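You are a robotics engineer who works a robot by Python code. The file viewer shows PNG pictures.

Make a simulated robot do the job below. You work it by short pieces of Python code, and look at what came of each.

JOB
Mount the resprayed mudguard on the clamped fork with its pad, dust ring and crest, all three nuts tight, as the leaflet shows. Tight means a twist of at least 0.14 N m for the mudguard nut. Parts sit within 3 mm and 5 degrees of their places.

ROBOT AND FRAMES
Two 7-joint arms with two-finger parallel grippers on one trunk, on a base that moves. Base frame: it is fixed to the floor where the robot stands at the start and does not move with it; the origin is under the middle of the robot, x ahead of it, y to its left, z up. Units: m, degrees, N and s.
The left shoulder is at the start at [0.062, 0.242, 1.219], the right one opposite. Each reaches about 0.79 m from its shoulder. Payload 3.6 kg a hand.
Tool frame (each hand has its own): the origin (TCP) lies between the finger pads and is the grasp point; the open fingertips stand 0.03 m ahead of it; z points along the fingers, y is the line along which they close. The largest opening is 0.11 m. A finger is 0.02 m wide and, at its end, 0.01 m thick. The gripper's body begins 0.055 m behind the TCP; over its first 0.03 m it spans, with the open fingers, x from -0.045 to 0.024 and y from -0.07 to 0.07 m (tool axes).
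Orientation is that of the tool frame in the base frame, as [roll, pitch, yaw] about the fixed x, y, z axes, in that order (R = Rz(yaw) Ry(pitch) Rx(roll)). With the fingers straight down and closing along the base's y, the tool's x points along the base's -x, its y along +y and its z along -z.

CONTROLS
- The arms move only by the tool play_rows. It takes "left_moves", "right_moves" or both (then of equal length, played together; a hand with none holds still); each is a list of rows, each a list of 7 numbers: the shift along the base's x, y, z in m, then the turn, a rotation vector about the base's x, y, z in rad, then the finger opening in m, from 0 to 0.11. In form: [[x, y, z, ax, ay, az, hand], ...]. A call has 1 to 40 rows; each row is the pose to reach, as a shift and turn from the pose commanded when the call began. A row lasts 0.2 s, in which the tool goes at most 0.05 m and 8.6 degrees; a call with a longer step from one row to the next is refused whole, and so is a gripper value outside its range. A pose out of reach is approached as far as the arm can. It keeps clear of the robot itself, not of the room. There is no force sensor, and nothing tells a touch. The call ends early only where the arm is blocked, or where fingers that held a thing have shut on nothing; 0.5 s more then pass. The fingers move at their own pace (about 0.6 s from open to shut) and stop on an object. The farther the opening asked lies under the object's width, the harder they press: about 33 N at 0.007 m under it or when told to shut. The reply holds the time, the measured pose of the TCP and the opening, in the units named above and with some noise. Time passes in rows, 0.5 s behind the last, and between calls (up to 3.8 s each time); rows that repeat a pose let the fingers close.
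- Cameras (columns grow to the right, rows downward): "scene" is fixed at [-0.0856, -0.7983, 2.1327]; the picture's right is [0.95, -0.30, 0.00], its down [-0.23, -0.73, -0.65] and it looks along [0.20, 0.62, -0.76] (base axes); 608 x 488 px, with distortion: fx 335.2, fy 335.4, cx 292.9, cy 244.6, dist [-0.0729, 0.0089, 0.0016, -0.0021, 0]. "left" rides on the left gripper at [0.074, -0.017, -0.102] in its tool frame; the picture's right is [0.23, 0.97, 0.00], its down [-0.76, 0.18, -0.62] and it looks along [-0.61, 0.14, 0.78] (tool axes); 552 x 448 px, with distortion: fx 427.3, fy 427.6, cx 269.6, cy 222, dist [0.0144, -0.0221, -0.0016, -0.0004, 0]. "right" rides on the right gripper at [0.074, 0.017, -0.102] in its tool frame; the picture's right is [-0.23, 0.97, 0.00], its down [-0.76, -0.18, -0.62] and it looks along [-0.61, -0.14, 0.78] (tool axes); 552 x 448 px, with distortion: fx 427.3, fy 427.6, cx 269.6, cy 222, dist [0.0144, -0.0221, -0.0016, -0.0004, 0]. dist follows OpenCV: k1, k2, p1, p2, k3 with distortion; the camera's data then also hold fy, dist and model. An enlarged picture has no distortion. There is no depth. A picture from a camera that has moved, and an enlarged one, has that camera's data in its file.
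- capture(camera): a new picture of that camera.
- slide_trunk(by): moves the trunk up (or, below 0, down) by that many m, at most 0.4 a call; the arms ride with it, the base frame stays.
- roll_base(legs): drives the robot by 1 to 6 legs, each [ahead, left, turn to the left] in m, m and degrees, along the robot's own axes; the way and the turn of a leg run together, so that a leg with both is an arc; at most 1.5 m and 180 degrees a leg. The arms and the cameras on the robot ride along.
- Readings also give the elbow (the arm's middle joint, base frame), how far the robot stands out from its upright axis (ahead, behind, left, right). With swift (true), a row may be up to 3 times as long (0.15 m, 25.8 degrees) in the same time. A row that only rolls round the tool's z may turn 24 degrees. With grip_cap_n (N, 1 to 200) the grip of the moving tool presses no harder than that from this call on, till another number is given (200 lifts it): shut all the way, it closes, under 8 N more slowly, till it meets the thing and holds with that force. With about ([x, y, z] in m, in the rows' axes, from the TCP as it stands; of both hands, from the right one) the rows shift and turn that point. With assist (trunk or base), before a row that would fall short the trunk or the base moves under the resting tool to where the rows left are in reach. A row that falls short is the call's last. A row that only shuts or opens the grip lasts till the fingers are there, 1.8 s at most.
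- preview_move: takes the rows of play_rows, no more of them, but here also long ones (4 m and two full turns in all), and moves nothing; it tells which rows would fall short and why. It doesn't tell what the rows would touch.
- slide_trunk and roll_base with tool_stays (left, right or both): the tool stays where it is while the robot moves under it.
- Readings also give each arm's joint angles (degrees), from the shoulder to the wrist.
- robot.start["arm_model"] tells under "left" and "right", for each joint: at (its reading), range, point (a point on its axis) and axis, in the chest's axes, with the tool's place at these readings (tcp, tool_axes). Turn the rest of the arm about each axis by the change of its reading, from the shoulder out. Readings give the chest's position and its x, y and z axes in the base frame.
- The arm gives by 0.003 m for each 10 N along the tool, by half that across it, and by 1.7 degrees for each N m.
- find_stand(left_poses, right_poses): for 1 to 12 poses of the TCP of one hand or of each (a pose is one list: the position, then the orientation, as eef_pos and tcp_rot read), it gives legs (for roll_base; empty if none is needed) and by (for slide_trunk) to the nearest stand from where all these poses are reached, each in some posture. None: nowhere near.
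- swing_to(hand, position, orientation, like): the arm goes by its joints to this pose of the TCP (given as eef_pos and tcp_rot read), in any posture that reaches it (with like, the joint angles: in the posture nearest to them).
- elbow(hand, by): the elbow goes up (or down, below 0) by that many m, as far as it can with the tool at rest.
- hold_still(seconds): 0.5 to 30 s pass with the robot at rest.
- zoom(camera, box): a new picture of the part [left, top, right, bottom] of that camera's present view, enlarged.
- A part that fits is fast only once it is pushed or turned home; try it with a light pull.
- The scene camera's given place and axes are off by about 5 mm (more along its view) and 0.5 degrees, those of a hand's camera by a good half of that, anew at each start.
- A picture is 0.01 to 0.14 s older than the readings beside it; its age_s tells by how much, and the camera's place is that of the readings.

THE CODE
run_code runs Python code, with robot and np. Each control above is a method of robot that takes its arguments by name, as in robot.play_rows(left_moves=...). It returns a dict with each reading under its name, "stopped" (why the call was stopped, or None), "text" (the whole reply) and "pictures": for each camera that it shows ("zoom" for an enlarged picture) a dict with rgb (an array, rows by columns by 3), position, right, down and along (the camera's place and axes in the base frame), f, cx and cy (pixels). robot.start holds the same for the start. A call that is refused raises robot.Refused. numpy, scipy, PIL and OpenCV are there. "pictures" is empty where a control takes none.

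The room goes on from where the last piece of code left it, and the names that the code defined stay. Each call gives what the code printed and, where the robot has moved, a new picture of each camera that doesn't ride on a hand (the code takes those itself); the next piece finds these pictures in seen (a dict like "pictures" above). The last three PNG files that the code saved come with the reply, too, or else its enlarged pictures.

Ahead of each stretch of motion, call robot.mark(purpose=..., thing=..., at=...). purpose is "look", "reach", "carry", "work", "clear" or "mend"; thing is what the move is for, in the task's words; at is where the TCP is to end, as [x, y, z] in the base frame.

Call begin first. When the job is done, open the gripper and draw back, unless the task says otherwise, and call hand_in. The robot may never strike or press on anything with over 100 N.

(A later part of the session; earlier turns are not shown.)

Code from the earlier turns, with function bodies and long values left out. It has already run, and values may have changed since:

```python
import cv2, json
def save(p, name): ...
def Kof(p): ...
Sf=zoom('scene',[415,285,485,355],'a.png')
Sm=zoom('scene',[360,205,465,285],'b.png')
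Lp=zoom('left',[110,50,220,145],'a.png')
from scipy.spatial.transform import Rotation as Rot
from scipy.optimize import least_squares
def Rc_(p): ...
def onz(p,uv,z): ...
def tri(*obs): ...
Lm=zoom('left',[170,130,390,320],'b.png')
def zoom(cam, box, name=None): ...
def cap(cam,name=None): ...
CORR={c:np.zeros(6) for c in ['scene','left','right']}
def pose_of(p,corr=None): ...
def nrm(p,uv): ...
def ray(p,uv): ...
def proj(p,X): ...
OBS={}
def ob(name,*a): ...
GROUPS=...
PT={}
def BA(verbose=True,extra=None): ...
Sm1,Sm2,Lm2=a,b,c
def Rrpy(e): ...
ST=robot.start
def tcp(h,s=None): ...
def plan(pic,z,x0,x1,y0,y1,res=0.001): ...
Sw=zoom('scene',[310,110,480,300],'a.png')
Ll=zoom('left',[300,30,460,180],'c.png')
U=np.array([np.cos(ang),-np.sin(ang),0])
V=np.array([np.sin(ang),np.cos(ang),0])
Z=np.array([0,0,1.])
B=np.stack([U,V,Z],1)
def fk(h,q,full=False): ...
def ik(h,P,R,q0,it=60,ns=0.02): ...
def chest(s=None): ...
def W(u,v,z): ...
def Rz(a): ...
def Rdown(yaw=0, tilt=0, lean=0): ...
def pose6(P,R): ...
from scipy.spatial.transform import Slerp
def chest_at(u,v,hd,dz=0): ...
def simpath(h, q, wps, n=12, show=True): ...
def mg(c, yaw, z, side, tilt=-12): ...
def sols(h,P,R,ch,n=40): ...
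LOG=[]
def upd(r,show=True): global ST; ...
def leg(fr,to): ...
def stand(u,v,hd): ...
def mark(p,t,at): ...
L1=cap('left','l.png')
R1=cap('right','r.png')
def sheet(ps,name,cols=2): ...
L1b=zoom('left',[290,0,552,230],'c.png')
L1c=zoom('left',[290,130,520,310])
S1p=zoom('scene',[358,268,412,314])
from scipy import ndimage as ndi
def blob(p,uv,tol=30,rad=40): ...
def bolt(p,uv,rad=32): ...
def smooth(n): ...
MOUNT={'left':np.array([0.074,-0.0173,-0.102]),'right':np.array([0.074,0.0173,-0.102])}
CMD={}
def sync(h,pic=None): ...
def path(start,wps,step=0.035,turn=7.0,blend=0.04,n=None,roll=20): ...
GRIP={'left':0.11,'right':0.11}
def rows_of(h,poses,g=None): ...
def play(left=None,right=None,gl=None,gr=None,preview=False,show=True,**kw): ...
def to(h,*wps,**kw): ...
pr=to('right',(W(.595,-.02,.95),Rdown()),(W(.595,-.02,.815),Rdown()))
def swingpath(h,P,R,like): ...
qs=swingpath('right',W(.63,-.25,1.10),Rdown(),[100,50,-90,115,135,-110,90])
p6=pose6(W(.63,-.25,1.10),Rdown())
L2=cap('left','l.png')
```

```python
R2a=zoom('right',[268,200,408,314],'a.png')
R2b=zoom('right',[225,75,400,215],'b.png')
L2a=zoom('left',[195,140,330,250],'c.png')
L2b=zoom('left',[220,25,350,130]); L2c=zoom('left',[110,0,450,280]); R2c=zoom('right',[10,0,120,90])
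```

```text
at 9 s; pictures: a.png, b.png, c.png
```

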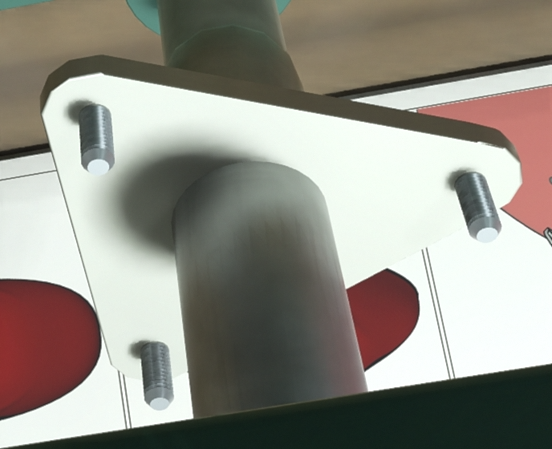

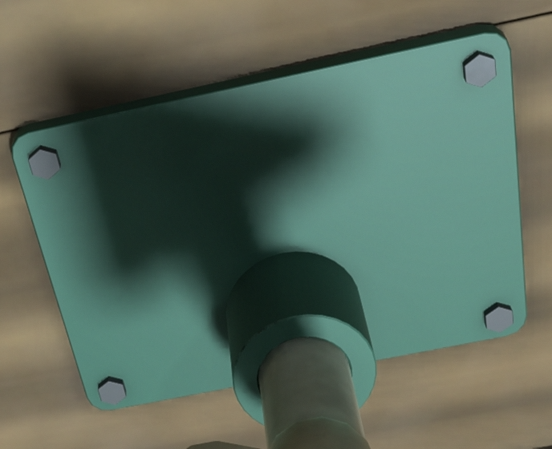

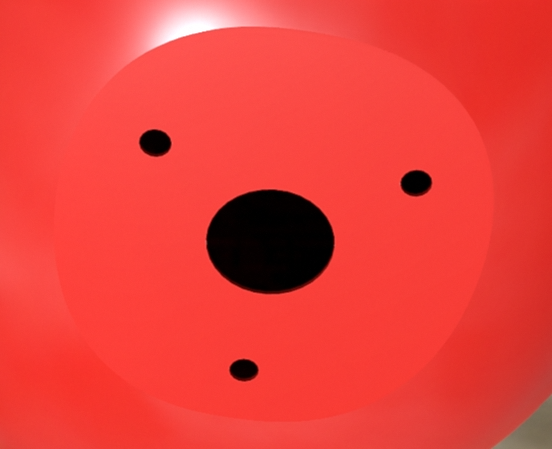

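```python
SHOT={}
def key(p): return (p['cam'],)+tuple(np.round(p['position'],4))
def pose_of(p,corr=None):
    c=CORR[p['cam']]+SHOT.get(key(p),0)
    if 'R' not in p: p['R']=Rc_(p)
    R=p['R']; return np.array(p['position'])+R@c[:3], R@Rot.from_rotvec(c[3:]).as_matrix()
TOBS=[]  # (picture, uv, point in the tool frame, sigma m): marks on the fingers
EXTRA=[]
def BA(verbose=True):
    names=[n for n in OBS if len(OBS[n])>=2 or any(n in g for g in GROUPS)]
    cams=['scene','left','right']; ix={n:i for i,n in enumerate(names)}
    pre=[(i,p,nrm(p,uv)) for i,n in enumerate(names) for p,uv in OBS[n]]
    shots=sorted({key(p) for _,p,_ in pre if p['cam']!='scene'})
    for _,p,_ in pre:
        if 'R' not in p: p['R']=Rc_(p)
    def init(n):
        if n in PT: return PT[n]
        if len(OBS[n])>=2: return tri(*OBS[n])[0]
        g=[g for g in GROUPS if n in g][0]; return onz(*OBS[n][0],np.mean([init(m)[2] for m in g if m in PT or len(OBS[m])>1]))
    x0=np.r_[np.concatenate([CORR[c] for c in cams]),np.ravel([SHOT.get(k,np.zeros(6)) for k in shots]),np.ravel([init(n) for n in names])]
    ns=len(shots); o=18+6*ns
    pi=np.array([q[0] for q in pre]); ci=np.array([cams.index(q[1]['cam']) for q in pre]); si=np.array([shots.index(key(q[1])) if q[1]['cam']!='scene' else ns for q in pre])
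    PP=np.array([q[1]['position'] for q in pre]); RR=np.array([q[1]['R'] for q in pre]); XY=np.array([q[2] for q in pre]); sig=np.array([np.hypot(0.6/q[1]['f'],0.00015) for q in pre])
    def f(x,split=False):
        C=x[:18].reshape(3,6); S=np.r_[x[18:o].reshape(-1,6),np.zeros((1,6))]; X=x[o:].reshape(-1,3); c=C[ci]+S[si]
        Y=np.einsum('ni,nij->nj',X[pi]-PP,RR)-c[:,:3]; Y=Rot.from_rotvec(-c[:,3:]).apply(Y)
        e=(Y[:,:2]/Y[:,2:]-XY)/sig[:,None]
        if split: return e
        r=[e.ravel(),C[0]/[.003,.003,.006,.006,.006,.006],(C[1:]/[.002,.002,.003,.0035,.0035,.0035]).ravel(),(S[:-1]/[.0005,.0005,.0005,.0008,.0008,.0008]).ravel()]
        for g in GROUPS:
            z=X[[ix[n] for n in g if n in ix],2]; r.append((z-z.mean())/0.0002)
        for ex in EXTRA: r.append(np.ravel(ex(lambda n:X[ix[n]],dict(zip(cams,C)))))
        return np.concatenate(r)
    s=least_squares(f,x0,loss='soft_l1',f_scale=2,x_scale=0.001,max_nfev=25)
    for i,c in enumerate(cams): CORR[c]=s.x[6*i:6*i+6].copy()
    for i,k in enumerate(shots): SHOT[k]=s.x[18+6*i:24+6*i].copy()
    sd=np.sqrt(np.diag(np.linalg.inv(s.jac.T@s.jac))); r=np.linalg.norm(f(s.x,True),axis=1)
    for i,n in enumerate(names):
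        PT[n]=s.x[o+3*i:o+3+3*i].copy()
        if verbose is True or (verbose and n in verbose) or r[pi==i].max()>4: print(n,PT[n]@B,'sd',(sd[o+3*i:o+3+3*i]*1000).round(1),'res',r[pi==i].round(1))
    for i,c in enumerate(cams): print(c,(CORR[c]*1000).round(1),(sd[6*i:6*i+6]*1000).round(1))
    print('cost',round(s.cost,1),len(s.fun)-len(s.x),'shots rms',(np.sqrt((s.x[18:o].reshape(-1,6)**2).mean(0))*1000).round(2))
for n in ['b1','b2','b3','b4']: ob(n,bolt(R2b,proj(R2b,PT[n])[0]))
ob('sA',blob(R2a,(98,167),35,14)); ob('sB',(R2a,(160,403.5)),blob(Sf,(393,163),40,7)); ob('sC',(R2a,(487,235)),(Sf,(290.5,75.5)))
GROUPS.append(['sA','sB','sC'])
for n,a,b in [('mR',(155,142),(335,179)),('mL',(416,183),(303,126)),('mB',(244,369),(389,141)),('mC',(270,241),(344,148))]:
    ob(n,blob(L2a,a,130,90),blob(Sm,b,75,30))
GROUPS.append(['mR','mL','mB','mC'])
for n in ['mh1','mh2']: ob(n,blob(L2b,proj(L2b,PT[n])[0],70))
ob('sc1',blob(R2c,proj(R2c,PT['sc1'])[0],45))
BA()
def crop(p,c,r=40,k=8):
    x,y=int(c[0]),int(c[1]); return cv2.resize(p['rgb'][max(y-r,0):y+r,max(x-r,0):x+r],None,fx=k,fy=k,interpolation=cv2.INTER_CUBIC)
sheet([crop(Sf,(289,180),30),crop(Sf,(393,165),30),crop(Sf,(290,78),30),R2c],'a.png')
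```

```text
bolt [ 44. 164.] -> 43.7 164.1 d 28.9
bolt [111. 393.] -> 111.7 392.3 d 24.3
bolt [498. 318.] -> 499.0 319.2 d 25.8
bolt [480.  69.] -> 480.2 70.6 d 31.3
blob (98, 167) -> 97.4 169.9 d 22.5
blob (393, 163) -> 395.0 161.1 d 9.3
blob (155, 142) -> 154.9 142.4 d 28.7
blob (335, 179) -> 334.4 178.4 d 6.1
blob (416, 183) -> 415.7 182.6 d 28.0
blob (303, 126) -> 302.5 126.1 d 6.3
blob (244, 369) -> 243.4 369.6 d 24.7
blob (389, 141) -> 388.5 141.1 d 6.3
blob (270, 241) -> 269.8 241.2 d 115.1
blob (344, 148) -> 343.9 148.2 d 29.5
blob [291.8879  74.2002] -> 288.0 84.0 d 45.2
blob [244.121 355.855] -> 245.9 364.6 d 45.9
blob [221.9218 220.1492] -> 227.9 226.9 d 31.1
b1 [ 0.7504 -0.313   0.7732] sd [1.8 1.6 2.3] res [0.9 0.4 0.7 0.5]
b2 [ 0.8488 -0.313   0.7732] sd [1.9 1.6 2.3] res [0.7 0.8 0.2 0.3]
b3 [ 0.8488 -0.1646  0.7732] sd [2.  1.7 2.3] res [1.2 0.  0.3 0.3]
b4 [ 0.7504 -0.1646  0.7731] sd [1.9 1.6 2.3] res [0.3 0.7 0.1 0.4]
sA [ 0.752  -0.2625  0.9758] sd [1.7 1.5 2. ] res [1.3 0.7 0.7 1.6]
ring [ 0.5954 -0.2888  0.788 ] sd [2.1 1.6 3.4] res [0.8 0.3]
n1 [ 0.6012 -0.2006  0.7815] sd [1.8 1.6 2.3] res [2.2 0.2 0.3]
n2 [ 0.5981 -0.1548  0.7815] sd [1.8 1.6 2.3] res [0.8 0.2]
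n3 [ 0.599  -0.0996  0.7816] sd [1.8 1.7 2.2] res [0.5 0.3 0.5]
p1 [ 0.5964 -0.2287  0.7832] sd [1.8 1.6 2.3] res [2.2 0.6]
p2 [ 0.5965 -0.1837  0.7832] sd [1.8 1.6 2.3] res [3.1 0.8 0.5]
p3 [ 0.5964 -0.1384  0.7833] sd [1.8 1.6 2.3] res [1.2 0.5]
sc1 [ 0.6308 -0.4632  0.7713] sd [1.8 1.6 2.2] res [0.6 0.9 0.5]
sc2 [0.5632 0.031  0.7714] sd [1.9 1.8 2.2] res [0.4 0.1]
bc1 [ 0.5562 -0.4682  0.7714] sd [1.7 1.6 2.2] res [1.7 0.6]
bc2 [ 0.6362 -0.4686  0.7714] sd [1.8 1.6 2.2] res [1.  0.4]
bc3 [0.5574 0.037  0.7714] sd [1.9 1.8 2.2] res [0.8 0.4]
bc4 [0.6369 0.0366 0.7714] sd [2.  1.8 2.2] res [0.7 0.3]
ph1 [ 0.5647 -0.0523  0.7866] sd [1.8 1.7 2.2] res [0.2 0.4 1.1]
ph2 [ 0.6287 -0.0524  0.7867] sd [1.9 1.7 2.2] res [0.4 0.6 0.7]
ph3 [0.597  0.0138 0.7865] sd [1.9 1.8 2.2] res [0.5 1.4]
mh1 [0.6966 0.2044 0.8966] sd [2.  1.9 2.2] res [0.3 0.6 0.4 0.4]
dh [ 0.9415 -0.5593  0.7924] sd [2.1 1.8 2.6] res [0.4 0.6 0.4]
ds [ 0.7248 -0.5666  0.7695] sd [1.9 1.6 2.5] res [0.4 0.3]
mh2 [0.7457 0.2067 0.9297] sd [2.  1.9 2.2] res [0.1 0.2 0.1]
sB [ 0.8165 -0.2623  0.9756] sd [1.9 1.5 2. ] res [0.9 4.3]
sC [ 0.7841 -0.1962  0.9756] sd [1.8 1.5 2. ] res [0.5 1.9]
mR [0.8145 0.1779 0.9428] sd [2.1 1.9 2.2] res [0.  0.1]
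mL [0.8115 0.2418 0.9428] sd [2.1 1.9 2.2] res [0.1 0.3]
mB [0.8791 0.213  0.9428] sd [2.2 1.9 2.2] res [0.  0.1]
mC [0.8367 0.2109 0.9428] sd [2.1 1.9 2.2] res [0.2 0.5]
scene [ 2.5  0.6 -4.9  3.1  2.7  3.9] [2.5 2.4 2.7 1.5 1.7 1.8]
left [ 0.8  0.2 -0.2 -1.6 -2.3  2.2] [1.7 1.6 2.  2.3 2.4 1.8]
right [-0.9 -0.3  0.3  2.2 -1.7  1.2] [1.5 1.4 1.9 1.8 1.7 1.6]
cost 38.6 97 shots rms [0.28 0.25 0.32 0.51 0.33 0.45]
at 9 s; pictures: a.png
```

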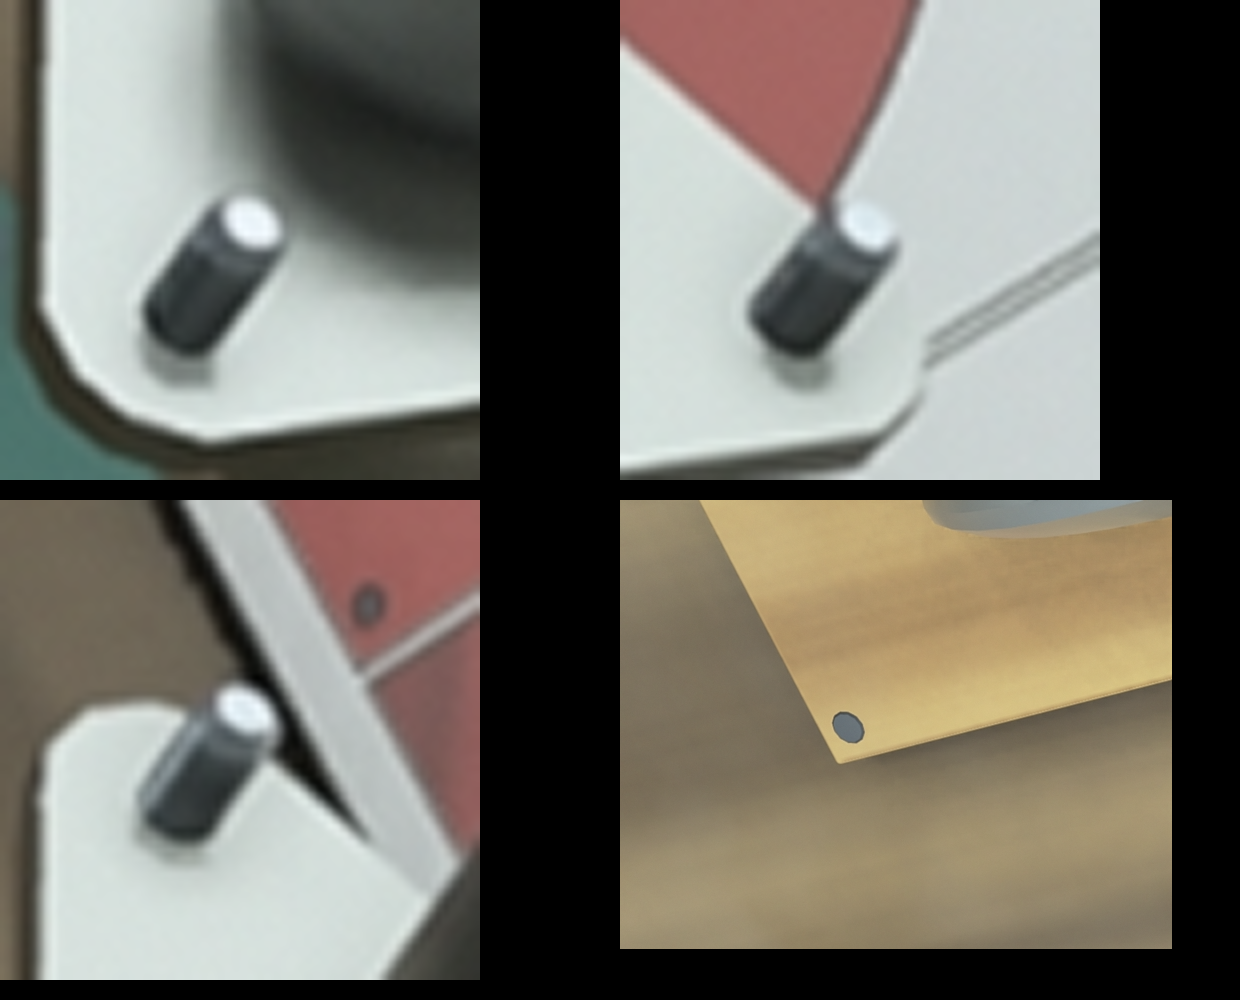

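```python
OBS['sA'][0]=(Sf,(289.9,177.4)); OBS['sA'][3]=(R2a,(98,166.5)); OBS['sB'][1]=(Sf,(393.1,162.6)); OBS['sC'][1]=(Sf,(289.8,73.8))
GROUPS[3]=['bc1','bc2','bc3','bc4']; GROUPS.append(['sc1','sc2'])
F=[zoom('right',[50,165,150,265]),zoom('right',[420,88,520,188]),zoom('left',[20,82,120,182]),zoom('left',[395,158,495,258])]
sheet(F,'a.png')
```

```text
at 9 s; pictures: a.png
```

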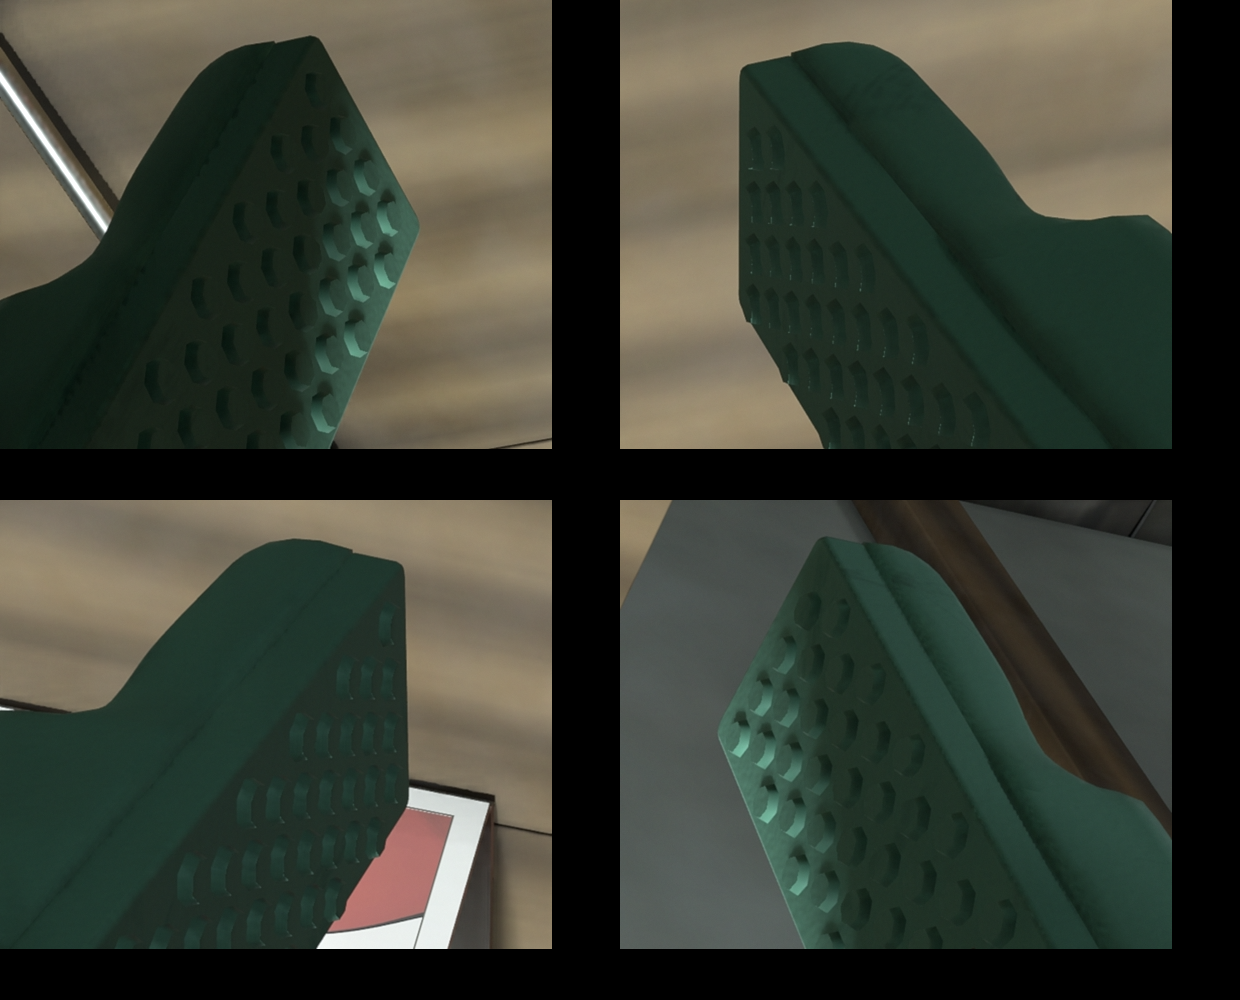

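```python
def orth(R):
    U_,_,Vt=np.linalg.svd(R); return U_@Vt
MR={'right':orth(np.array([[-0.2266,0.974,0],[-0.7617,-0.1772,-0.6232],[-0.607,-0.1412,0.782]]).T),'left':orth(np.array([[0.2266,0.974,0],[-0.7617,0.1772,-0.6232],[-0.607,0.1412,0.782]]).T)}
FO=[('right',F[0],(318,34),1,-1),('right',F[0],(421,230),-1,-1),('right',F[1],(120,66),1,1),('right',F[1],(119,307),-1,1),('left',F[2],(404,63),1,-1),('left',F[2],(409,308),-1,-1),('left',F[3],(201,35),1,1),('left',F[3],(97,233),-1,1)]
FO=[(h,nrm(p,uv),sx,sy) for h,p,uv,sx,sy in FO]
def fing(get,C,full=False):
    A=[];b=[]
    Rm={h:MR[h]@cv2.Rodrigues(C[h][3:].copy())[0] for h in MR}
    for h,xy,sx,sy in FO:
        o=MOUNT[h]+MR[h]@C[h][:3]; R=Rm[h]
        for k in range(2):
            n=(R[:,k]-xy[k]*R[:,2])/0.00025; A.append(n*[sx,sy,1]); b.append(n@o)
    A=np.r_[A,np.diag(1/np.array([.0005,.0007,.0005]))]; b=np.r_[b,np.array([.0098,.056,.0298])/[.0005,.0007,.0005]]
    x=np.linalg.lstsq(A,b,rcond=None)[0]
    return (x,A@x-b) if full else A@x-b
print(fing(None,CORR,True))
EXTRA.append(fing)
BA(['sA','sB','sC','ph1','ph2','ph3','mC','bc1','n1'])
print(fing(None,CORR,True))
```

```text
(array([0.0099, 0.056 , 0.0273]), array([ 2.2731, -2.9721,  3.4502, -3.3468,  5.2943, -2.9003,  5.1553, -2.5675,  4.0105,  2.6044,  4.0112,  2.1071,  1.9879,  1.5395,  1.6378,
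        1.0558,  0.1479, -0.064 , -4.9255]))
sA [ 0.7512 -0.2615  0.9735] sd [1.  0.5 1.5] res [1.  0.8 0.3 0.2]
n1 [ 0.6002 -0.1997  0.7792] sd [1.  0.7 1.8] res [2.2 0.1 0.4]
bc1 [ 0.5549 -0.4675  0.7695] sd [1.  0.7 1.8] res [1.4 0.5]
ph1 [ 0.5638 -0.0514  0.7844] sd [1.  0.7 1.7] res [0.1 0.4 1.2]
ph2 [ 0.6278 -0.0516  0.7845] sd [1.  0.7 1.7] res [0.3 0.6 0.8]
ph3 [0.5961 0.0146 0.7844] sd [1.  0.8 1.7] res [0.4 1.2]
sB [ 0.8158 -0.2615  0.9735] sd [1.1 0.6 1.5] res [0.1 0.3]
sC [ 0.7836 -0.1952  0.9735] sd [1.1 0.5 1.5] res [0.1 0.3]
mC [0.8363 0.2118 0.9405] sd [1.3 0.9 1.7] res [0.2 0.5]
scene [ 2.3  1.1 -3.8  3.2  2.2  5. ] [2.3 2.2 2.1 1.3 1.5 1.5]
left [ 1.5 -0.5  1.6  0.3 -1.9  2.7] [0.4 0.5 1.3 1.9 2.  1.3]
right [ 0.3 -2.2  0.8  3.1 -3.2  1.4] [0.3 0.4 1.3 1.7 1.5 1.1]
cost 31.0 116 shots rms [0.35 0.28 0.33 0.41 0.41 0.47]
(array([0.0099, 0.0562, 0.0296]), array([-0.7307, -0.0401,  0.3358, -0.7147,  0.2274,  0.191 ,  0.2031,  0.2186,  0.0856,  0.489 ,  0.0597,  0.3588,  0.0809, -0.2774, -0.3366,
       -0.4375,  0.2309,  0.3235, -0.3076]))
at 9 s; pictures: none, as the robot has not moved
```

```python
zp=PT['ph1'][2]
out=np.array([onz(Lp,uv,zp)@B for uv in [(122,82),(75,316),(414,328),(417,310),(398,339),(409,292)]]); print(out)
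def zof(p,uv,P):
    o,v=ray(p,uv); t=(np.array(P[:2])-o[:2])@v[:2]/(v[:2]@v[:2]); return o[2]+t*v[2]
print('plate',zof(R2a,(94.5,115),PT['sA']),zof(R2a,(470,184),PT['sC']))
mark('reach','pad',W(.596,-.0185,.81))
play(right=to('right',(W(.596,-.03,.96),Rdown()),(W(.596,-.0185,.865),Rdown()),blend=.08))
R3=cap('right','r.png'); R3a=zoom('right',[130,20,390,200],'a.png')
```

```text
[[ 0.5621 -0.0612  0.7844]
 [ 0.6299 -0.0611  0.7844]
 [ 0.5988  0.0249  0.7844]
 [ 0.5935  0.0243  0.7844]
 [ 0.6036  0.0218  0.7844]
 [ 0.5893  0.0209  0.7844]]
plate 0.9590241283436575 0.959362876613473
13 rows right at [ 0.5956 -0.0186  0.8639] off mm [-0.4 -0.1 -1.1] deg [0.1  0.1  0.11] w 0.1098 q [84.9, 10.7, -109.0, 105.8, 97.7, -87.1, 124.9]
at 12 s; pictures: scene, r.png, a.png
```

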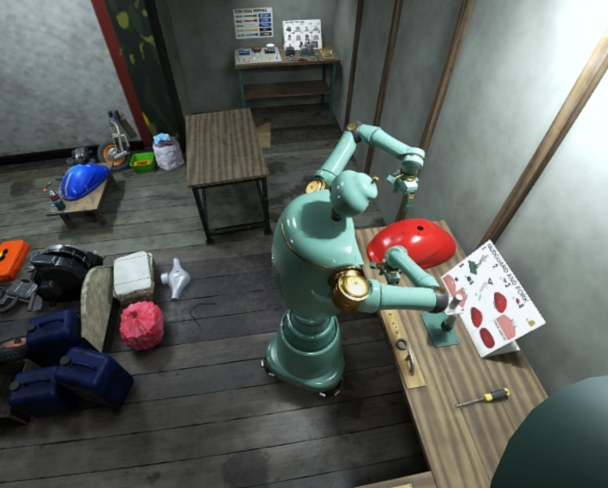

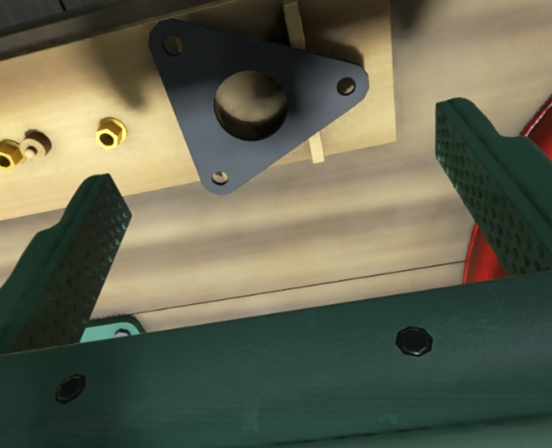

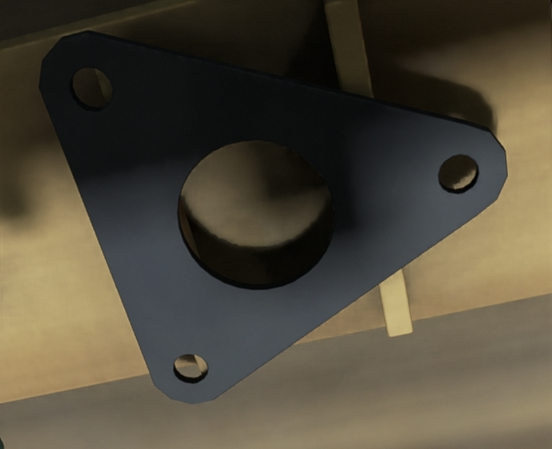

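```python
def circ(p,C,r,n=Z,dr=0.0012,angs=None,log=True,ax=None,pol=0):
    # fit a circle of about radius r in the plane through C with normal n to the picture's edges
    n=np.array(n,float); a=U-n*(U@n); a/=np.linalg.norm(a); b=np.cross(n,a); C=np.array(C,float)
    im=cv2.GaussianBlur(p['rgb'].astype(np.float32),(0,0),0.8); im=np.log(im+12) if log else im
    th=np.radians(np.arange(0,360,6) if angs is None else np.array(angs))
    for it in range(3):
        rr=np.linspace(max(r-dr,1e-4),r+dr,61); D=np.cos(th)[:,None]*a+np.sin(th)[:,None]*b
        uv=proj(p,(C+D[:,None]*rr[None,:,None]).reshape(-1,3)).reshape(len(th),-1,2)
        s=np.stack([ndi.map_coordinates(im[...,k],[uv[...,1],uv[...,0]],order=3,mode='nearest') for k in range(3)],-1)
        g=np.gradient(s,axis=1); g=np.linalg.norm(g,axis=2) if pol==0 else pol*g.sum(2); k=g[:,2:-2].argmax(1)+2
        xy=np.stack([np.cos(th),np.sin(th)],1)*rr[k][:,None]
        f=least_squares(lambda x:(np.linalg.norm(xy-x[:2],axis=1)-x[2])*1e4,[0,0,r],loss='cauchy',f_scale=1,x_scale=1e-4)
        C=C+a*f.x[0]+b*f.x[1]; r=f.x[2]; dr=max(dr*.6,0.0005)
    return C,r,np.median(abs(f.fun))/10
def cob(name,p,r,**kw):
    C,rr,e=circ(p,PT[name],r,**kw); uv=proj(p,C)[0]; print(name,uv.round(1),'d mm',round(rr*2000,2),'err',round(e,3),'shift',((C-PT[name])@B*1000).round(2)); return (p,tuple(uv))
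for n in ['ph1','ph2','ph3']: ob(n,cob(n,R3a,0.0043))
R3b=zoom('right',[0,95,135,200],'a.png'); R3c=zoom('right',[440,85,552,300],'b.png')
ob('n3',cob('n3',R3b,0.003)); ob('n2',cob('n2',R3b,0.003))
BA(['sA','sB','sC','ph1','ph2','ph3','mC','bc1','n3'])
print(circ(R3a,(PT['ph1']+PT['ph2'])/2+.024*V,.017))
zp=PT['ph1'][2]; print(np.array([onz(R3a,uv,zp)@B for uv in [(40,88),(153,384),(507,174),(505,150)]]))
```

```text
ph1 [91.1 89.4] d mm 7.99 err 0.043 shift [-0.79  0.21  0.  ]
ph2 [190.1 368.2] d mm 7.85 err 0.05 shift [-0.6   0.13  0.  ]
ph3 [457.9 173.8] d mm 7.92 err 0.033 shift [-0.92  0.23  0.  ]
n3 [435.4 191.1] d mm 6.63 err 0.032 shift [-0.76 -0.23  0.  ]
n2 [ 12.4 281.1] d mm 6.6 err 0.036 shift [-0.35 -0.41  0.  ]
sA [ 0.7509 -0.2615  0.9734] sd [0.9 0.5 1.4] res [1.  0.7 0.2 0.2]
n3 [ 0.5975 -0.0988  0.7797] sd [0.8 0.5 1.4] res [0.7 0.6 0.4 0.4]
bc1 [ 0.5546 -0.4673  0.7696] sd [0.9 0.7 1.5] res [1.4 0.5]
ph1 [ 0.5634 -0.0514  0.7845] sd [0.8 0.5 1.4] res [0.7 0.3 1.1 0.5]
ph2 [ 0.6273 -0.0515  0.7846] sd [0.8 0.5 1.4] res [0.5 0.6 0.8 0.1]
ph3 [0.5955 0.0146 0.7845] sd [0.8 0.5 1.4] res [0.7 1.1 0.4]
sB [ 0.8153 -0.2614  0.9734] sd [1.  0.5 1.4] res [0.1 0.3]
sC [ 0.7831 -0.1952  0.9734] sd [1.  0.5 1.4] res [0.1 0.3]
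mC [0.8358 0.2118 0.9402] sd [1.2 0.7 1.6] res [0.2 0.5]
scene [ 3.3  1.3 -3.3  3.3  1.5  5.2] [2.3 2.2 1.7 1.2 1.4 1.4]
left [ 1.5 -0.4  1.8  1.5 -1.7  2.4] [0.3 0.4 1.3 1.6 1.6 1.2]
right [ 0.2 -2.1  1.   4.  -2.8  1.5] [0.3 0.4 1.3 1.5 1.3 1. ]
cost 34.0 126 shots rms [0.33 0.28 0.34 0.41 0.4  0.46]
(array([ 0.5835, -0.1214,  0.7845]), np.float64(0.016205076621891343), np.float64(0.034099315323435006))
[[ 0.5609 -0.0607  0.7845]
 [ 0.6296 -0.0614  0.7845]
 [ 0.5977  0.0242  0.7845]
 [ 0.5928  0.0242  0.7845]]
at 12 s; pictures: a.png, b.png
```

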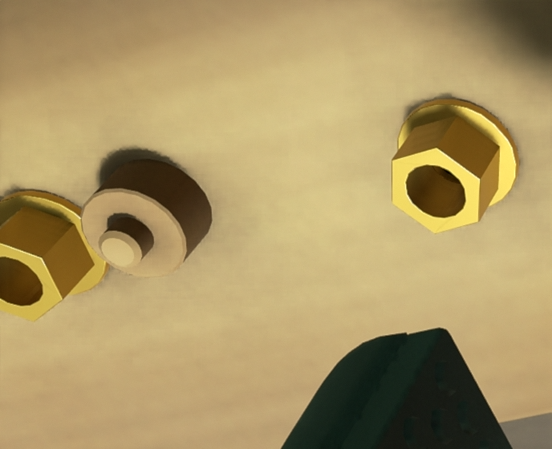

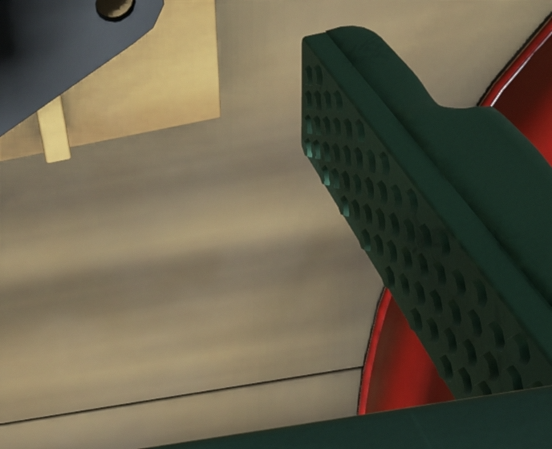

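```python
G=W(.5954,-.0183,.809)
mark('reach','pad',G)
p=to('right',(G,Rdown()),step=.02); play(right=p+[p[-1]],gr=list(np.linspace(.106,.098,len(p)))+[0.07],grip_cap_n=18)
R4=cap('right','r.png'); R4a=zoom('right',[100,50,440,320],'a.png')
for n in ['ph1','ph2','ph3']: cob(n,R4a,0.004)
```

```text
6 rows right at [ 0.5954 -0.0188  0.8088] off mm [-0.  -0.5 -0.2] deg [-0.    0.2   0.11] w 0.0848 q [77.9, 9.3, -111.3, 98.8, 90.6, -83.2, 120.9]
ph1 [62.2 89.2] d mm 8.01 err 0.038 shift [-0.87 -0.74  0.  ]
ph2 [170.6 338. ] d mm 7.9 err 0.042 shift [-0.28 -0.76  0.  ]
ph3 [435.6 167.1] d mm 8.05 err 0.049 shift [-0.87 -0.19  0.  ]
at 14 s; pictures: scene, r.png, a.png
```

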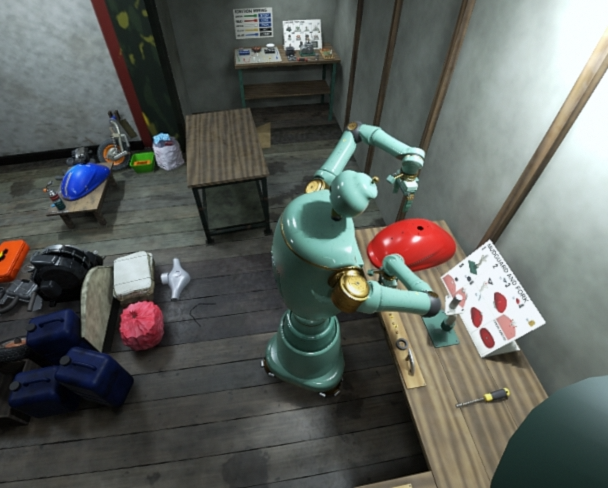

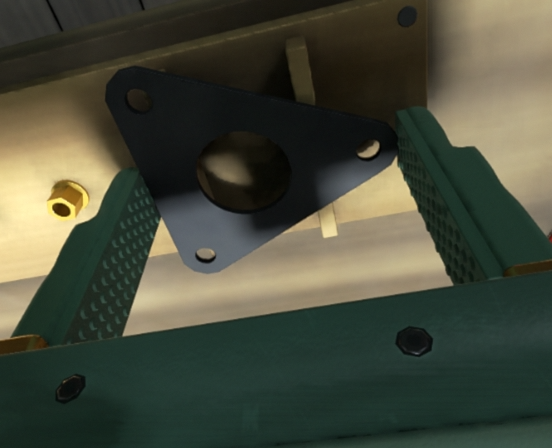

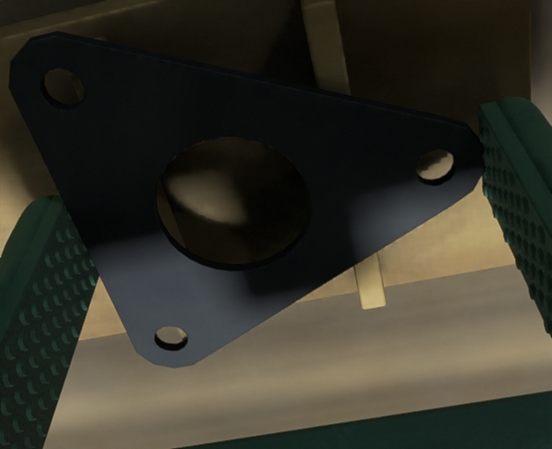

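```python
def toolpose(p):
    # tool pose implied by a hand camera's picture
    o,R=pose_of(p); h=p['cam']; c=CORR[h]; Rm=MR[h]@Rot.from_rotvec(c[3:]).as_matrix(); Rt=R@Rm.T
    return o-Rt@(MOUNT[h]+MR[h]@c[:3]),Rt
R4b=zoom('right',[15,160,125,250]); R4c=zoom('right',[350,0,460,90])
ob('n3',cob('n3',R4b,0.0033)); ob('sc2',cob('sc2',R4c,0.003))
FA=(PT['sA']+PT['sB'])/2+.024*V; print(FA@B,'steerer top',zof(Sf,(358.7,83),FA))
T=G+(PT['sA']+PT['sB']+PT['sC']-PT['ph1']-PT['ph2']-PT['ph3'])/3; print(T@B)
def atz(P,z): return np.array([P[0],P[1],z])
mark('carry','pad',atz(T,.989))
play(right=to('right',atz(G,.93),W(.66,-.085,1.10),atz(T,1.10),atz(T,1.068),blend=.06))
R5=cap('right','r.png'); R5a=zoom('right',[100,30,440,300],'a.png')
```

```text
n3 [232.4 247.8] d mm 6.7 err 0.031 shift [-0.42 -0.95  0.  ]
sc2 [286.2  82.5] d mm 5.94 err 0.025 shift [-0.8  -0.27  0.  ]
[ 0.7831 -0.2374  0.9734] steerer top 1.0308816117952664
[ 0.7831 -0.2282  0.9979]
18 rows right at [ 0.7829 -0.229   1.0683] off mm [-0.2 -0.8  0.3] deg [ 0.1  -0.1  -0.19] w 0.0848 q [105.7, 37.6, -95.6, 87.7, 132.2, -109.4, 85.2]
at 19 s; pictures: scene, r.png, a.png
```

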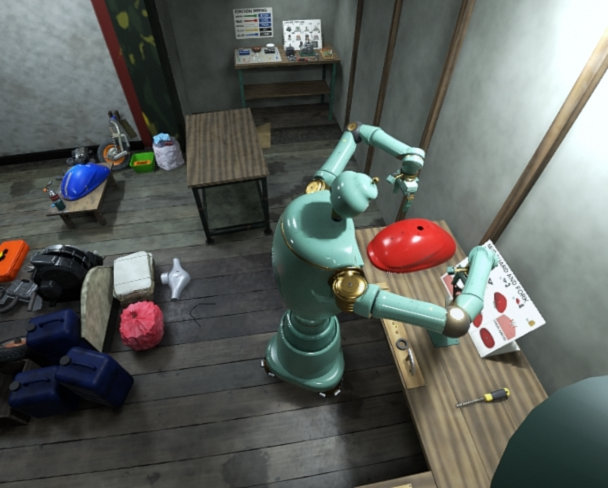

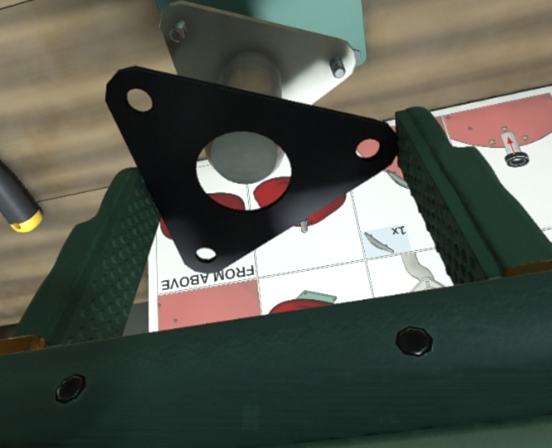

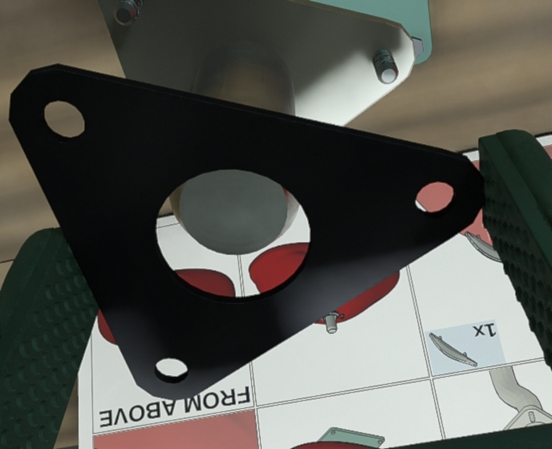

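```python
R5b=zoom('right',[135,0,227,75]); R5c=zoom('right',[295,35,387,110])
ob('sA',cob('sA',R5b,0.002,dr=.0007,pol=-1)); ob('sC',cob('sC',R5c,0.002,dr=.0007,pol=-1))
BA(['sA','sB','sC','n3','ph1'])
HOLES=np.array([[-.032,-.024,0],[.032,-.024,0],[0,.042,0]])
def fitpose(obs,P0,R0,free=(1,1,1,1,1,1),prior=None):
    fr=np.array(free,bool)
    def un(x):
        y=np.zeros(6); y[fr]=x; return P0+y[:3],Rot.from_rotvec(y[3:]).as_matrix()@R0,y
    def f(x):
        P,R,y=un(x); r=[proj(p,P+R@np.array(X))[0]-uv for p,uv,X in obs]
        if prior is not None: r.append(y/np.array(prior)*0.4)
        return np.concatenate(r)
    s=least_squares(f,np.zeros(fr.sum()),x_scale=1e-3); P,R,y=un(s.x); return P,R,s.fun
Pt,Rt=toolpose(R5a); print('tool',Pt@B)
o=[]
for n,X in zip(['ph1','ph2','ph3'],HOLES):
    C,r,e=circ(R5a,PT[n]-G+Pt,.004,angs=range(80,281,5)); o.append((R5a,proj(R5a,C)[0],X)); print(C@B,r,e)
C,r,e=circ(R5a,(PT['ph1']+PT['ph2'])/2+.024*V-G+Pt,.0162,angs=range(80,281,5)); print(C@B,r,e); o.append((R5a,proj(R5a,C)[0],np.zeros(3)))
for fr in [(1,1,1,0,0,1),(1,1,1,1,1,1)]:
    P,R,res=fitpose(o,C,B,fr); print(P@B,np.degrees(Rot.from_matrix(B.T@R).as_rotvec()),res.round(1))
c=circ(R5a,atz(FA,1.031),.0125,angs=range(-90,91,5),dr=.002); print('steerer',c[0]@B,c[1:])
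sheet([R5b,R5c],'a.png')
```

```text
sA [252.6 227.7] d mm 3.51 err 0.165 shift [-0.1  -0.11  0.  ]
sC [269.1 238. ] d mm 2.84 err 0.2 shift [-0.34 -0.18  0.  ]
sA [ 0.7506 -0.2615  0.9734] sd [0.8 0.4 1.3] res [0.8 0.7 0.3 0.5 0.1]
n3 [ 0.597  -0.099   0.7801] sd [0.7 0.4 1.3] res [0.6 0.5 0.5 0.4 0.1]
ph1 [ 0.563  -0.0516  0.7849] sd [0.7 0.4 1.3] res [0.6 0.2 1.1 0.4]
sB [ 0.8149 -0.2615  0.9735] sd [0.9 0.5 1.3] res [0.1 0.3]
sC [ 0.7827 -0.1953  0.9735] sd [0.8 0.4 1.3] res [0.3 0.4 0.1]
scene [ 3.9  1.1 -3.   3.2  1.1  5.5] [2.3 2.1 1.6 1.2 1.4 1.4]
left [ 1.5 -0.2  1.7  2.4 -2.   2.2] [0.3 0.4 1.3 1.4 1.5 1.1]
right [ 0.3 -2.   1.   4.6 -3.2  1.4] [0.2 0.4 1.3 1.3 1.2 0.9]
cost 35.9 134 shots rms [0.33 0.26 0.33 0.39 0.39 0.4 ]
tool [ 0.7836 -0.2284  1.0678]
[ 0.7493 -0.2607  1.0437] 0.0035740688354264525 0.07061153071253289
[ 0.8142 -0.2617  1.0437] 0.004138348899540551 0.03230601702546021
[ 0.7824 -0.1952  1.0436] 0.004050739281407364 0.03759202778387278
[ 0.7822 -0.2372  1.0437] 0.016326022261574483 0.046584890579626226
[ 0.7816 -0.2371  1.0443] [ 0.      0.     -0.7114] [-0.4  1.2 -0.5 -1.2  1.   0.4 -0.1 -0.8]
[ 0.7817 -0.2372  1.044 ] [ 0.3897 -1.2391 -0.4124] [ 0.2  0.4 -0.1  0.2  0.3  0.2 -0.5 -0.9]
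steerer [ 0.7818 -0.2377  1.031 ] (np.float64(0.012130244710917617), np.float64(0.03892627309083803))
at 19 s; pictures: a.png
```

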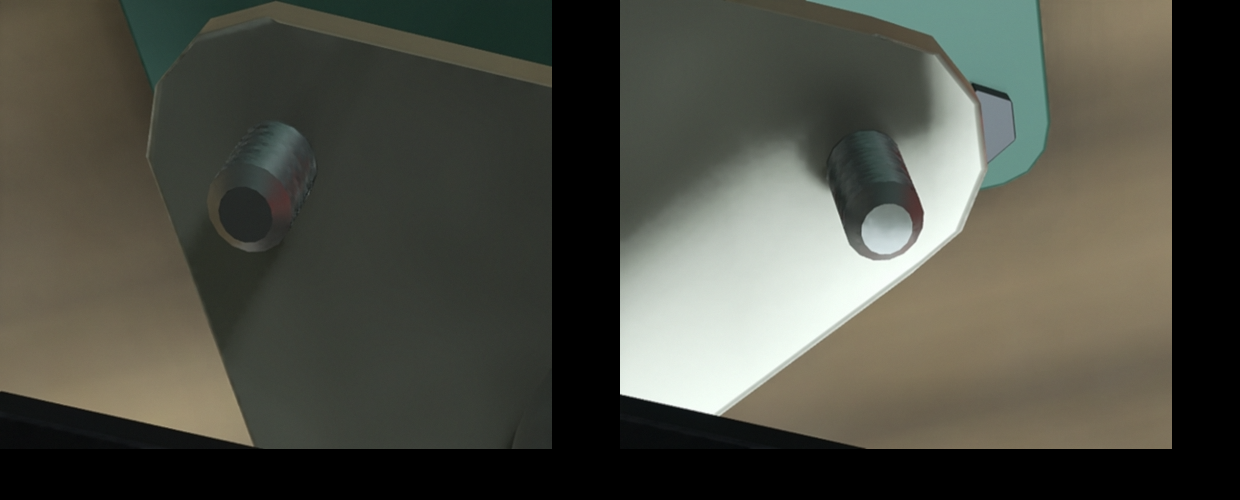

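```python
OBS['sA'][-1]=(R5b,(245,214)); OBS['sC'][-1]=(R5c,(266.5,229))
BA(['sA','sB','sC'])
FA=(PT['sA']+PT['sB']+PT['sC'])/3+.002*V
P,R,res=fitpose(o,C,B); yaw=np.degrees(Rot.from_matrix(B.T@R).as_rotvec()[2]); d=atz(FA-P,0); print(FA@B,P@B,yaw)
assert np.linalg.norm(d)<0.002
T=CMD['right'][0]+d; Rn_=Rz(-yaw)@CMD['right'][1]
mark('carry','pad',atz(T,.9895))
p=to('right',(atz(T,1.06),Rn_),(atz(T,1.006),Rn_),step=.012)
p+=[(atz(T,z),Rn_) for z in (1.002,.998,.994,.991,.9897)]
play(right=p)
R6=cap('right','r.png'); R6a=zoom('right',[100,30,440,300],'a.png')
```

```text
sA [ 0.75   -0.2615  0.9739] sd [0.8 0.4 1.3] res [1.  0.7 0.2 0.3 0.1]
sB [ 0.8144 -0.2615  0.9739] sd [0.9 0.5 1.3] res [0.1 0.4]
sC [ 0.7823 -0.1954  0.9739] sd [0.8 0.4 1.3] res [0.2 0.3 0. ]
scene [ 4.   1.4 -2.4  3.4  1.   5.5] [2.3 2.1 1.6 1.2 1.4 1.4]
left [ 1.5 -0.2  1.6  2.6 -2.   2.2] [0.3 0.4 1.3 1.4 1.5 1.1]
right [ 0.2 -2.   0.9  4.6 -2.8  1.4] [0.2 0.4 1.3 1.3 1.2 1. ]
cost 36.4 134 shots rms [0.35 0.31 0.34 0.39 0.38 0.4 ]
[ 0.7822 -0.2375  0.9739] [ 0.7822 -0.2371  1.0441] -0.38922586244884544
13 rows right at [ 0.7839 -0.2291  0.9902] off mm [ 0.8 -0.6  0.5] deg [ 0.2   0.   -0.18] w 0.0848 q [95.0, 37.5, -94.0, 87.5, 120.5, -102.1, 81.5]
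at 22 s; pictures: scene, r.png, a.png
```

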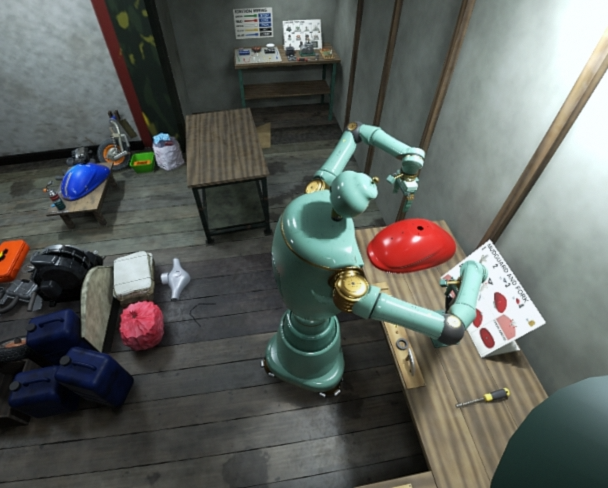

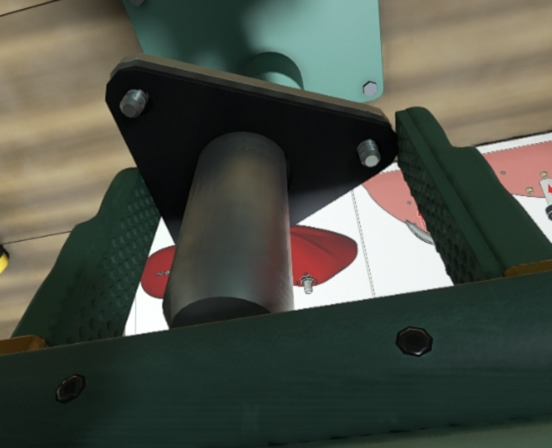

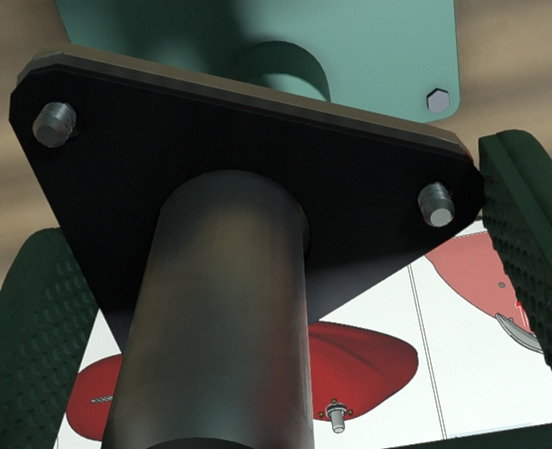

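```python
mark('clear','pad',atz(T,1.085))
p=[(atz(T,.988),Rn_)]*2; p2=path(p[-1],[(atz(T,1.085),Rn_)],step=.03)
play(right=p+p2,gr=[.07,.104]+[.11]*len(p2))
R7=cap('right'); R7a=zoom('right',[130,0,380,190],'a.png'); save(L2c,'b.png')
```

```text
7 rows right at [ 0.7841 -0.2284  1.086 ] off mm [0.9 0.1 1. ] deg [ 0.2   0.   -0.18] w 0.1099 q [106.6, 37.3, -94.2, 86.9, 134.5, -112.5, 86.0]
at 24 s; pictures: scene, a.png, b.png
```

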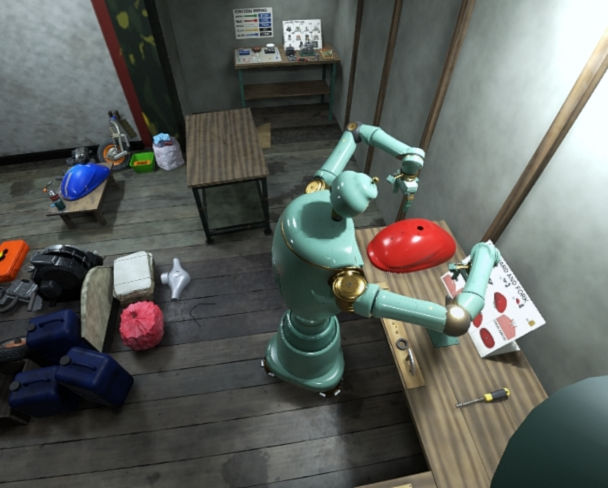

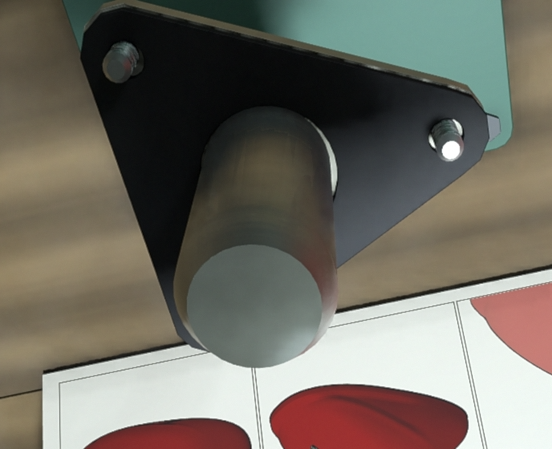

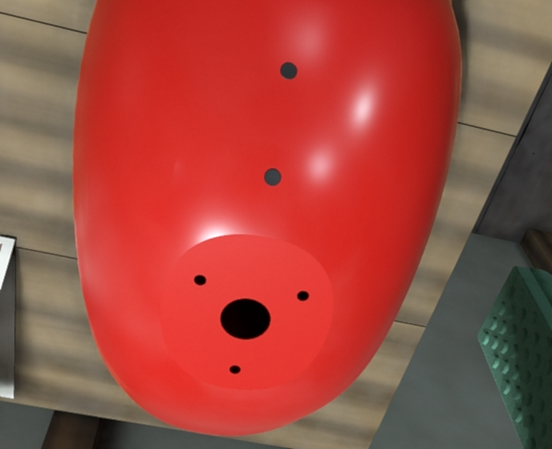

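```python
Sm3=zoom('scene',[360,205,465,285])
# table height from the plank joint and edges
MC=PT['mC'].copy(); ax=(PT['mB']-PT['mh1']); ax[2]=0; ax/=np.linalg.norm(ax); MY=np.degrees(np.arctan2(ax@V,ax@U)); MB=np.stack([ax,np.cross(Z,ax),Z],1)
print('yaw',MY,[( (PT[n]-MC)@MB).round(4) for n in ['mL','mR','mB','mh1','mh2']])
print('bench corner',tri((Sw,(183,311)),(Ll,(509,431)))[0]@B, tri((Sm,(483.5,102)),(L2,(335,287)))[0]@B)
def masks(p):
    im=cv2.GaussianBlur(p['rgb'].astype(np.float32),(0,0),0.6); r,g,b=im[...,0],im[...,1],im[...,2]
    red=(r>1.55*g+4)&(r>1.5*b); lab,n=ndi.label(red); red=lab==(np.argmax(np.bincount(lab.ravel())[1:])+1)
    hull=cv2.convexHull(np.argwhere(red)[:,::-1].astype(np.int32)); m=np.zeros(red.shape,np.uint8); cv2.fillConvexPoly(m,hull,1)
    occ=ndi.binary_dilation(ndi.binary_opening((g>1.25*r+3),iterations=2),iterations=5)
    return (m>0)|occ
views=[Sm3,Lm,L1b,L1c,L2c,R3c]; MK=[masks(p) for p in views]
sheet([np.where(m[...,None],p['rgb'],p['rgb']//3+np.uint8([0,0,120])) for p,m in zip(views,MK)],'a.png',3)
def inside(X):
    ok=np.ones(len(X),bool)
    for s in (1,-1):
        Wd=MC+(X*[1,s,1])@MB.T
        for p,m in zip(views[:5],MK):
            o,R=pose_of(p); C=(Wd-o)@R; u=np.round(C[:,0]/C[:,2]*p['f']+p['cx']).astype(int); v=np.round(C[:,1]/C[:,2]*p['f']+p['cy']).astype(int)
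            i=(u>=2)&(u<m.shape[1]-2)&(v>=2)&(v<m.shape[0]-2); ok[i]&=m[v[i],u[i]]
    return ok
ZT=0.762; Hm_=MC[2]-ZT; print('H',Hm_)
ys=np.arange(0,.2,.0005); hs=[.002,.02,.04,.06,.08,.10,.12,.14,.16,.175]
for x in [-.22,-.2,-.15,-.1,-.06,-.03,0,.03,.06,.1,.15,.2,.23]:
    print(x,[round(float(ys[inside(np.c_[np.full(len(ys),x),ys,np.full(len(ys),h-Hm_)])].max(initial=0))*1000) for h in hs])
rim=[onz(Sm1,uv,ZT+.002) for uv in [(84,135),(78,180),(85,225),(115,285),(160,338),(220,375),(290,399),(370,412),(455,415)]]+[onz(S1p,uv,ZT+.002) for uv in [(300,41),(400,55),(490,57),(600,46)]]+[onz(Sm2,uv,ZT+.002) for uv in [(180,428),(290,398),(380,366),(440,326),(468,290)]]+[onz(Lm,uv,ZT+.002) for uv in [(47,380),(65,275),(100,170),(150,105),(220,58),(300,42)]]+[onz(R3c,uv,ZT+.002) for uv in [(361,413),(366,360),(384,292),(482,104),(551,18)]]+[onz(L1c,uv,ZT+.002) for uv in [(80,0),(64,90),(55,160),(53,220)]]
print(((np.array(rim)-MC)@MB)[:,:2].round(4).tolist())
```

```text
yaw 2.6760364869657045 [array([-0.0237,  0.032 ,  0.    ]), array([-0.0236, -0.0319,  0.    ]), array([0.0422, 0.0001, 0.    ]), array([-0.1402,  0.0001, -0.0463]), array([-0.0908,  0.0001, -0.0132])]
bench corner [0.5499 0.4097 0.7581] [1.129  0.4119 0.7527]
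H 0.1783114911685446
-0.22 [200, 74, 68, 60, 52, 44, 35, 28, 200, 200]
-0.2 [95, 94, 86, 76, 68, 60, 52, 44, 32, 25]
-0.15 [119, 123, 120, 114, 104, 94, 82, 70, 59, 50]
-0.1 [130, 132, 132, 129, 124, 115, 103, 90, 77, 66]
-0.06 [132, 134, 134, 132, 129, 122, 116, 99, 84, 71]
-0.03 [132, 132, 132, 132, 130, 124, 116, 104, 86, 73]
0 [130, 130, 130, 130, 128, 122, 116, 104, 157, 158]
0.03 [128, 128, 127, 126, 126, 120, 114, 200, 200, 200]
0.06 [126, 125, 132, 127, 122, 115, 108, 96, 72, 53]
0.1 [120, 122, 123, 120, 114, 106, 94, 74, 38, 0]
0.15 [108, 108, 107, 104, 93, 74, 32, 0, 200, 200]
0.2 [87, 87, 82, 69, 22, 0, 0, 200, 200, 200]
0.23 [61, 58, 48, 0, 0, 0, 0, 200, 200, 200]
[[-0.2243, 0.069], [-0.237, 0.042], [-0.2433, 0.0144], [-0.2416, -0.0236], [-0.2316, -0.0581], [-0.2116, -0.0843], [-0.1845, -0.104], [-0.1507, -0.1185], [-0.1125, -0.1281], [-0.189, -0.1024], [-0.1451, -0.1198], [-0.1033, -0.1295], [-0.0489, -0.134], [0.0225, -0.1288], [0.0889, -0.1221], [0.1465, -0.112], [0.1919, -0.0933], [0.2196, -0.0734], [0.1, -0.1185], [-0.0111, -0.1296], [-0.1082, -0.1286], [-0.1668, -0.1115], [-0.2126, -0.081], [-0.2386, -0.0397], [-0.086, -0.1306], [-0.1096, -0.1291], [-0.1358, -0.1242], [-0.1908, -0.1018], [-0.2096, -0.0882], [-0.0174, -0.1328], [0.041, -0.1273], [0.0913, -0.1203], [0.1381, -0.1101]]
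at 24 s; pictures: a.png
```

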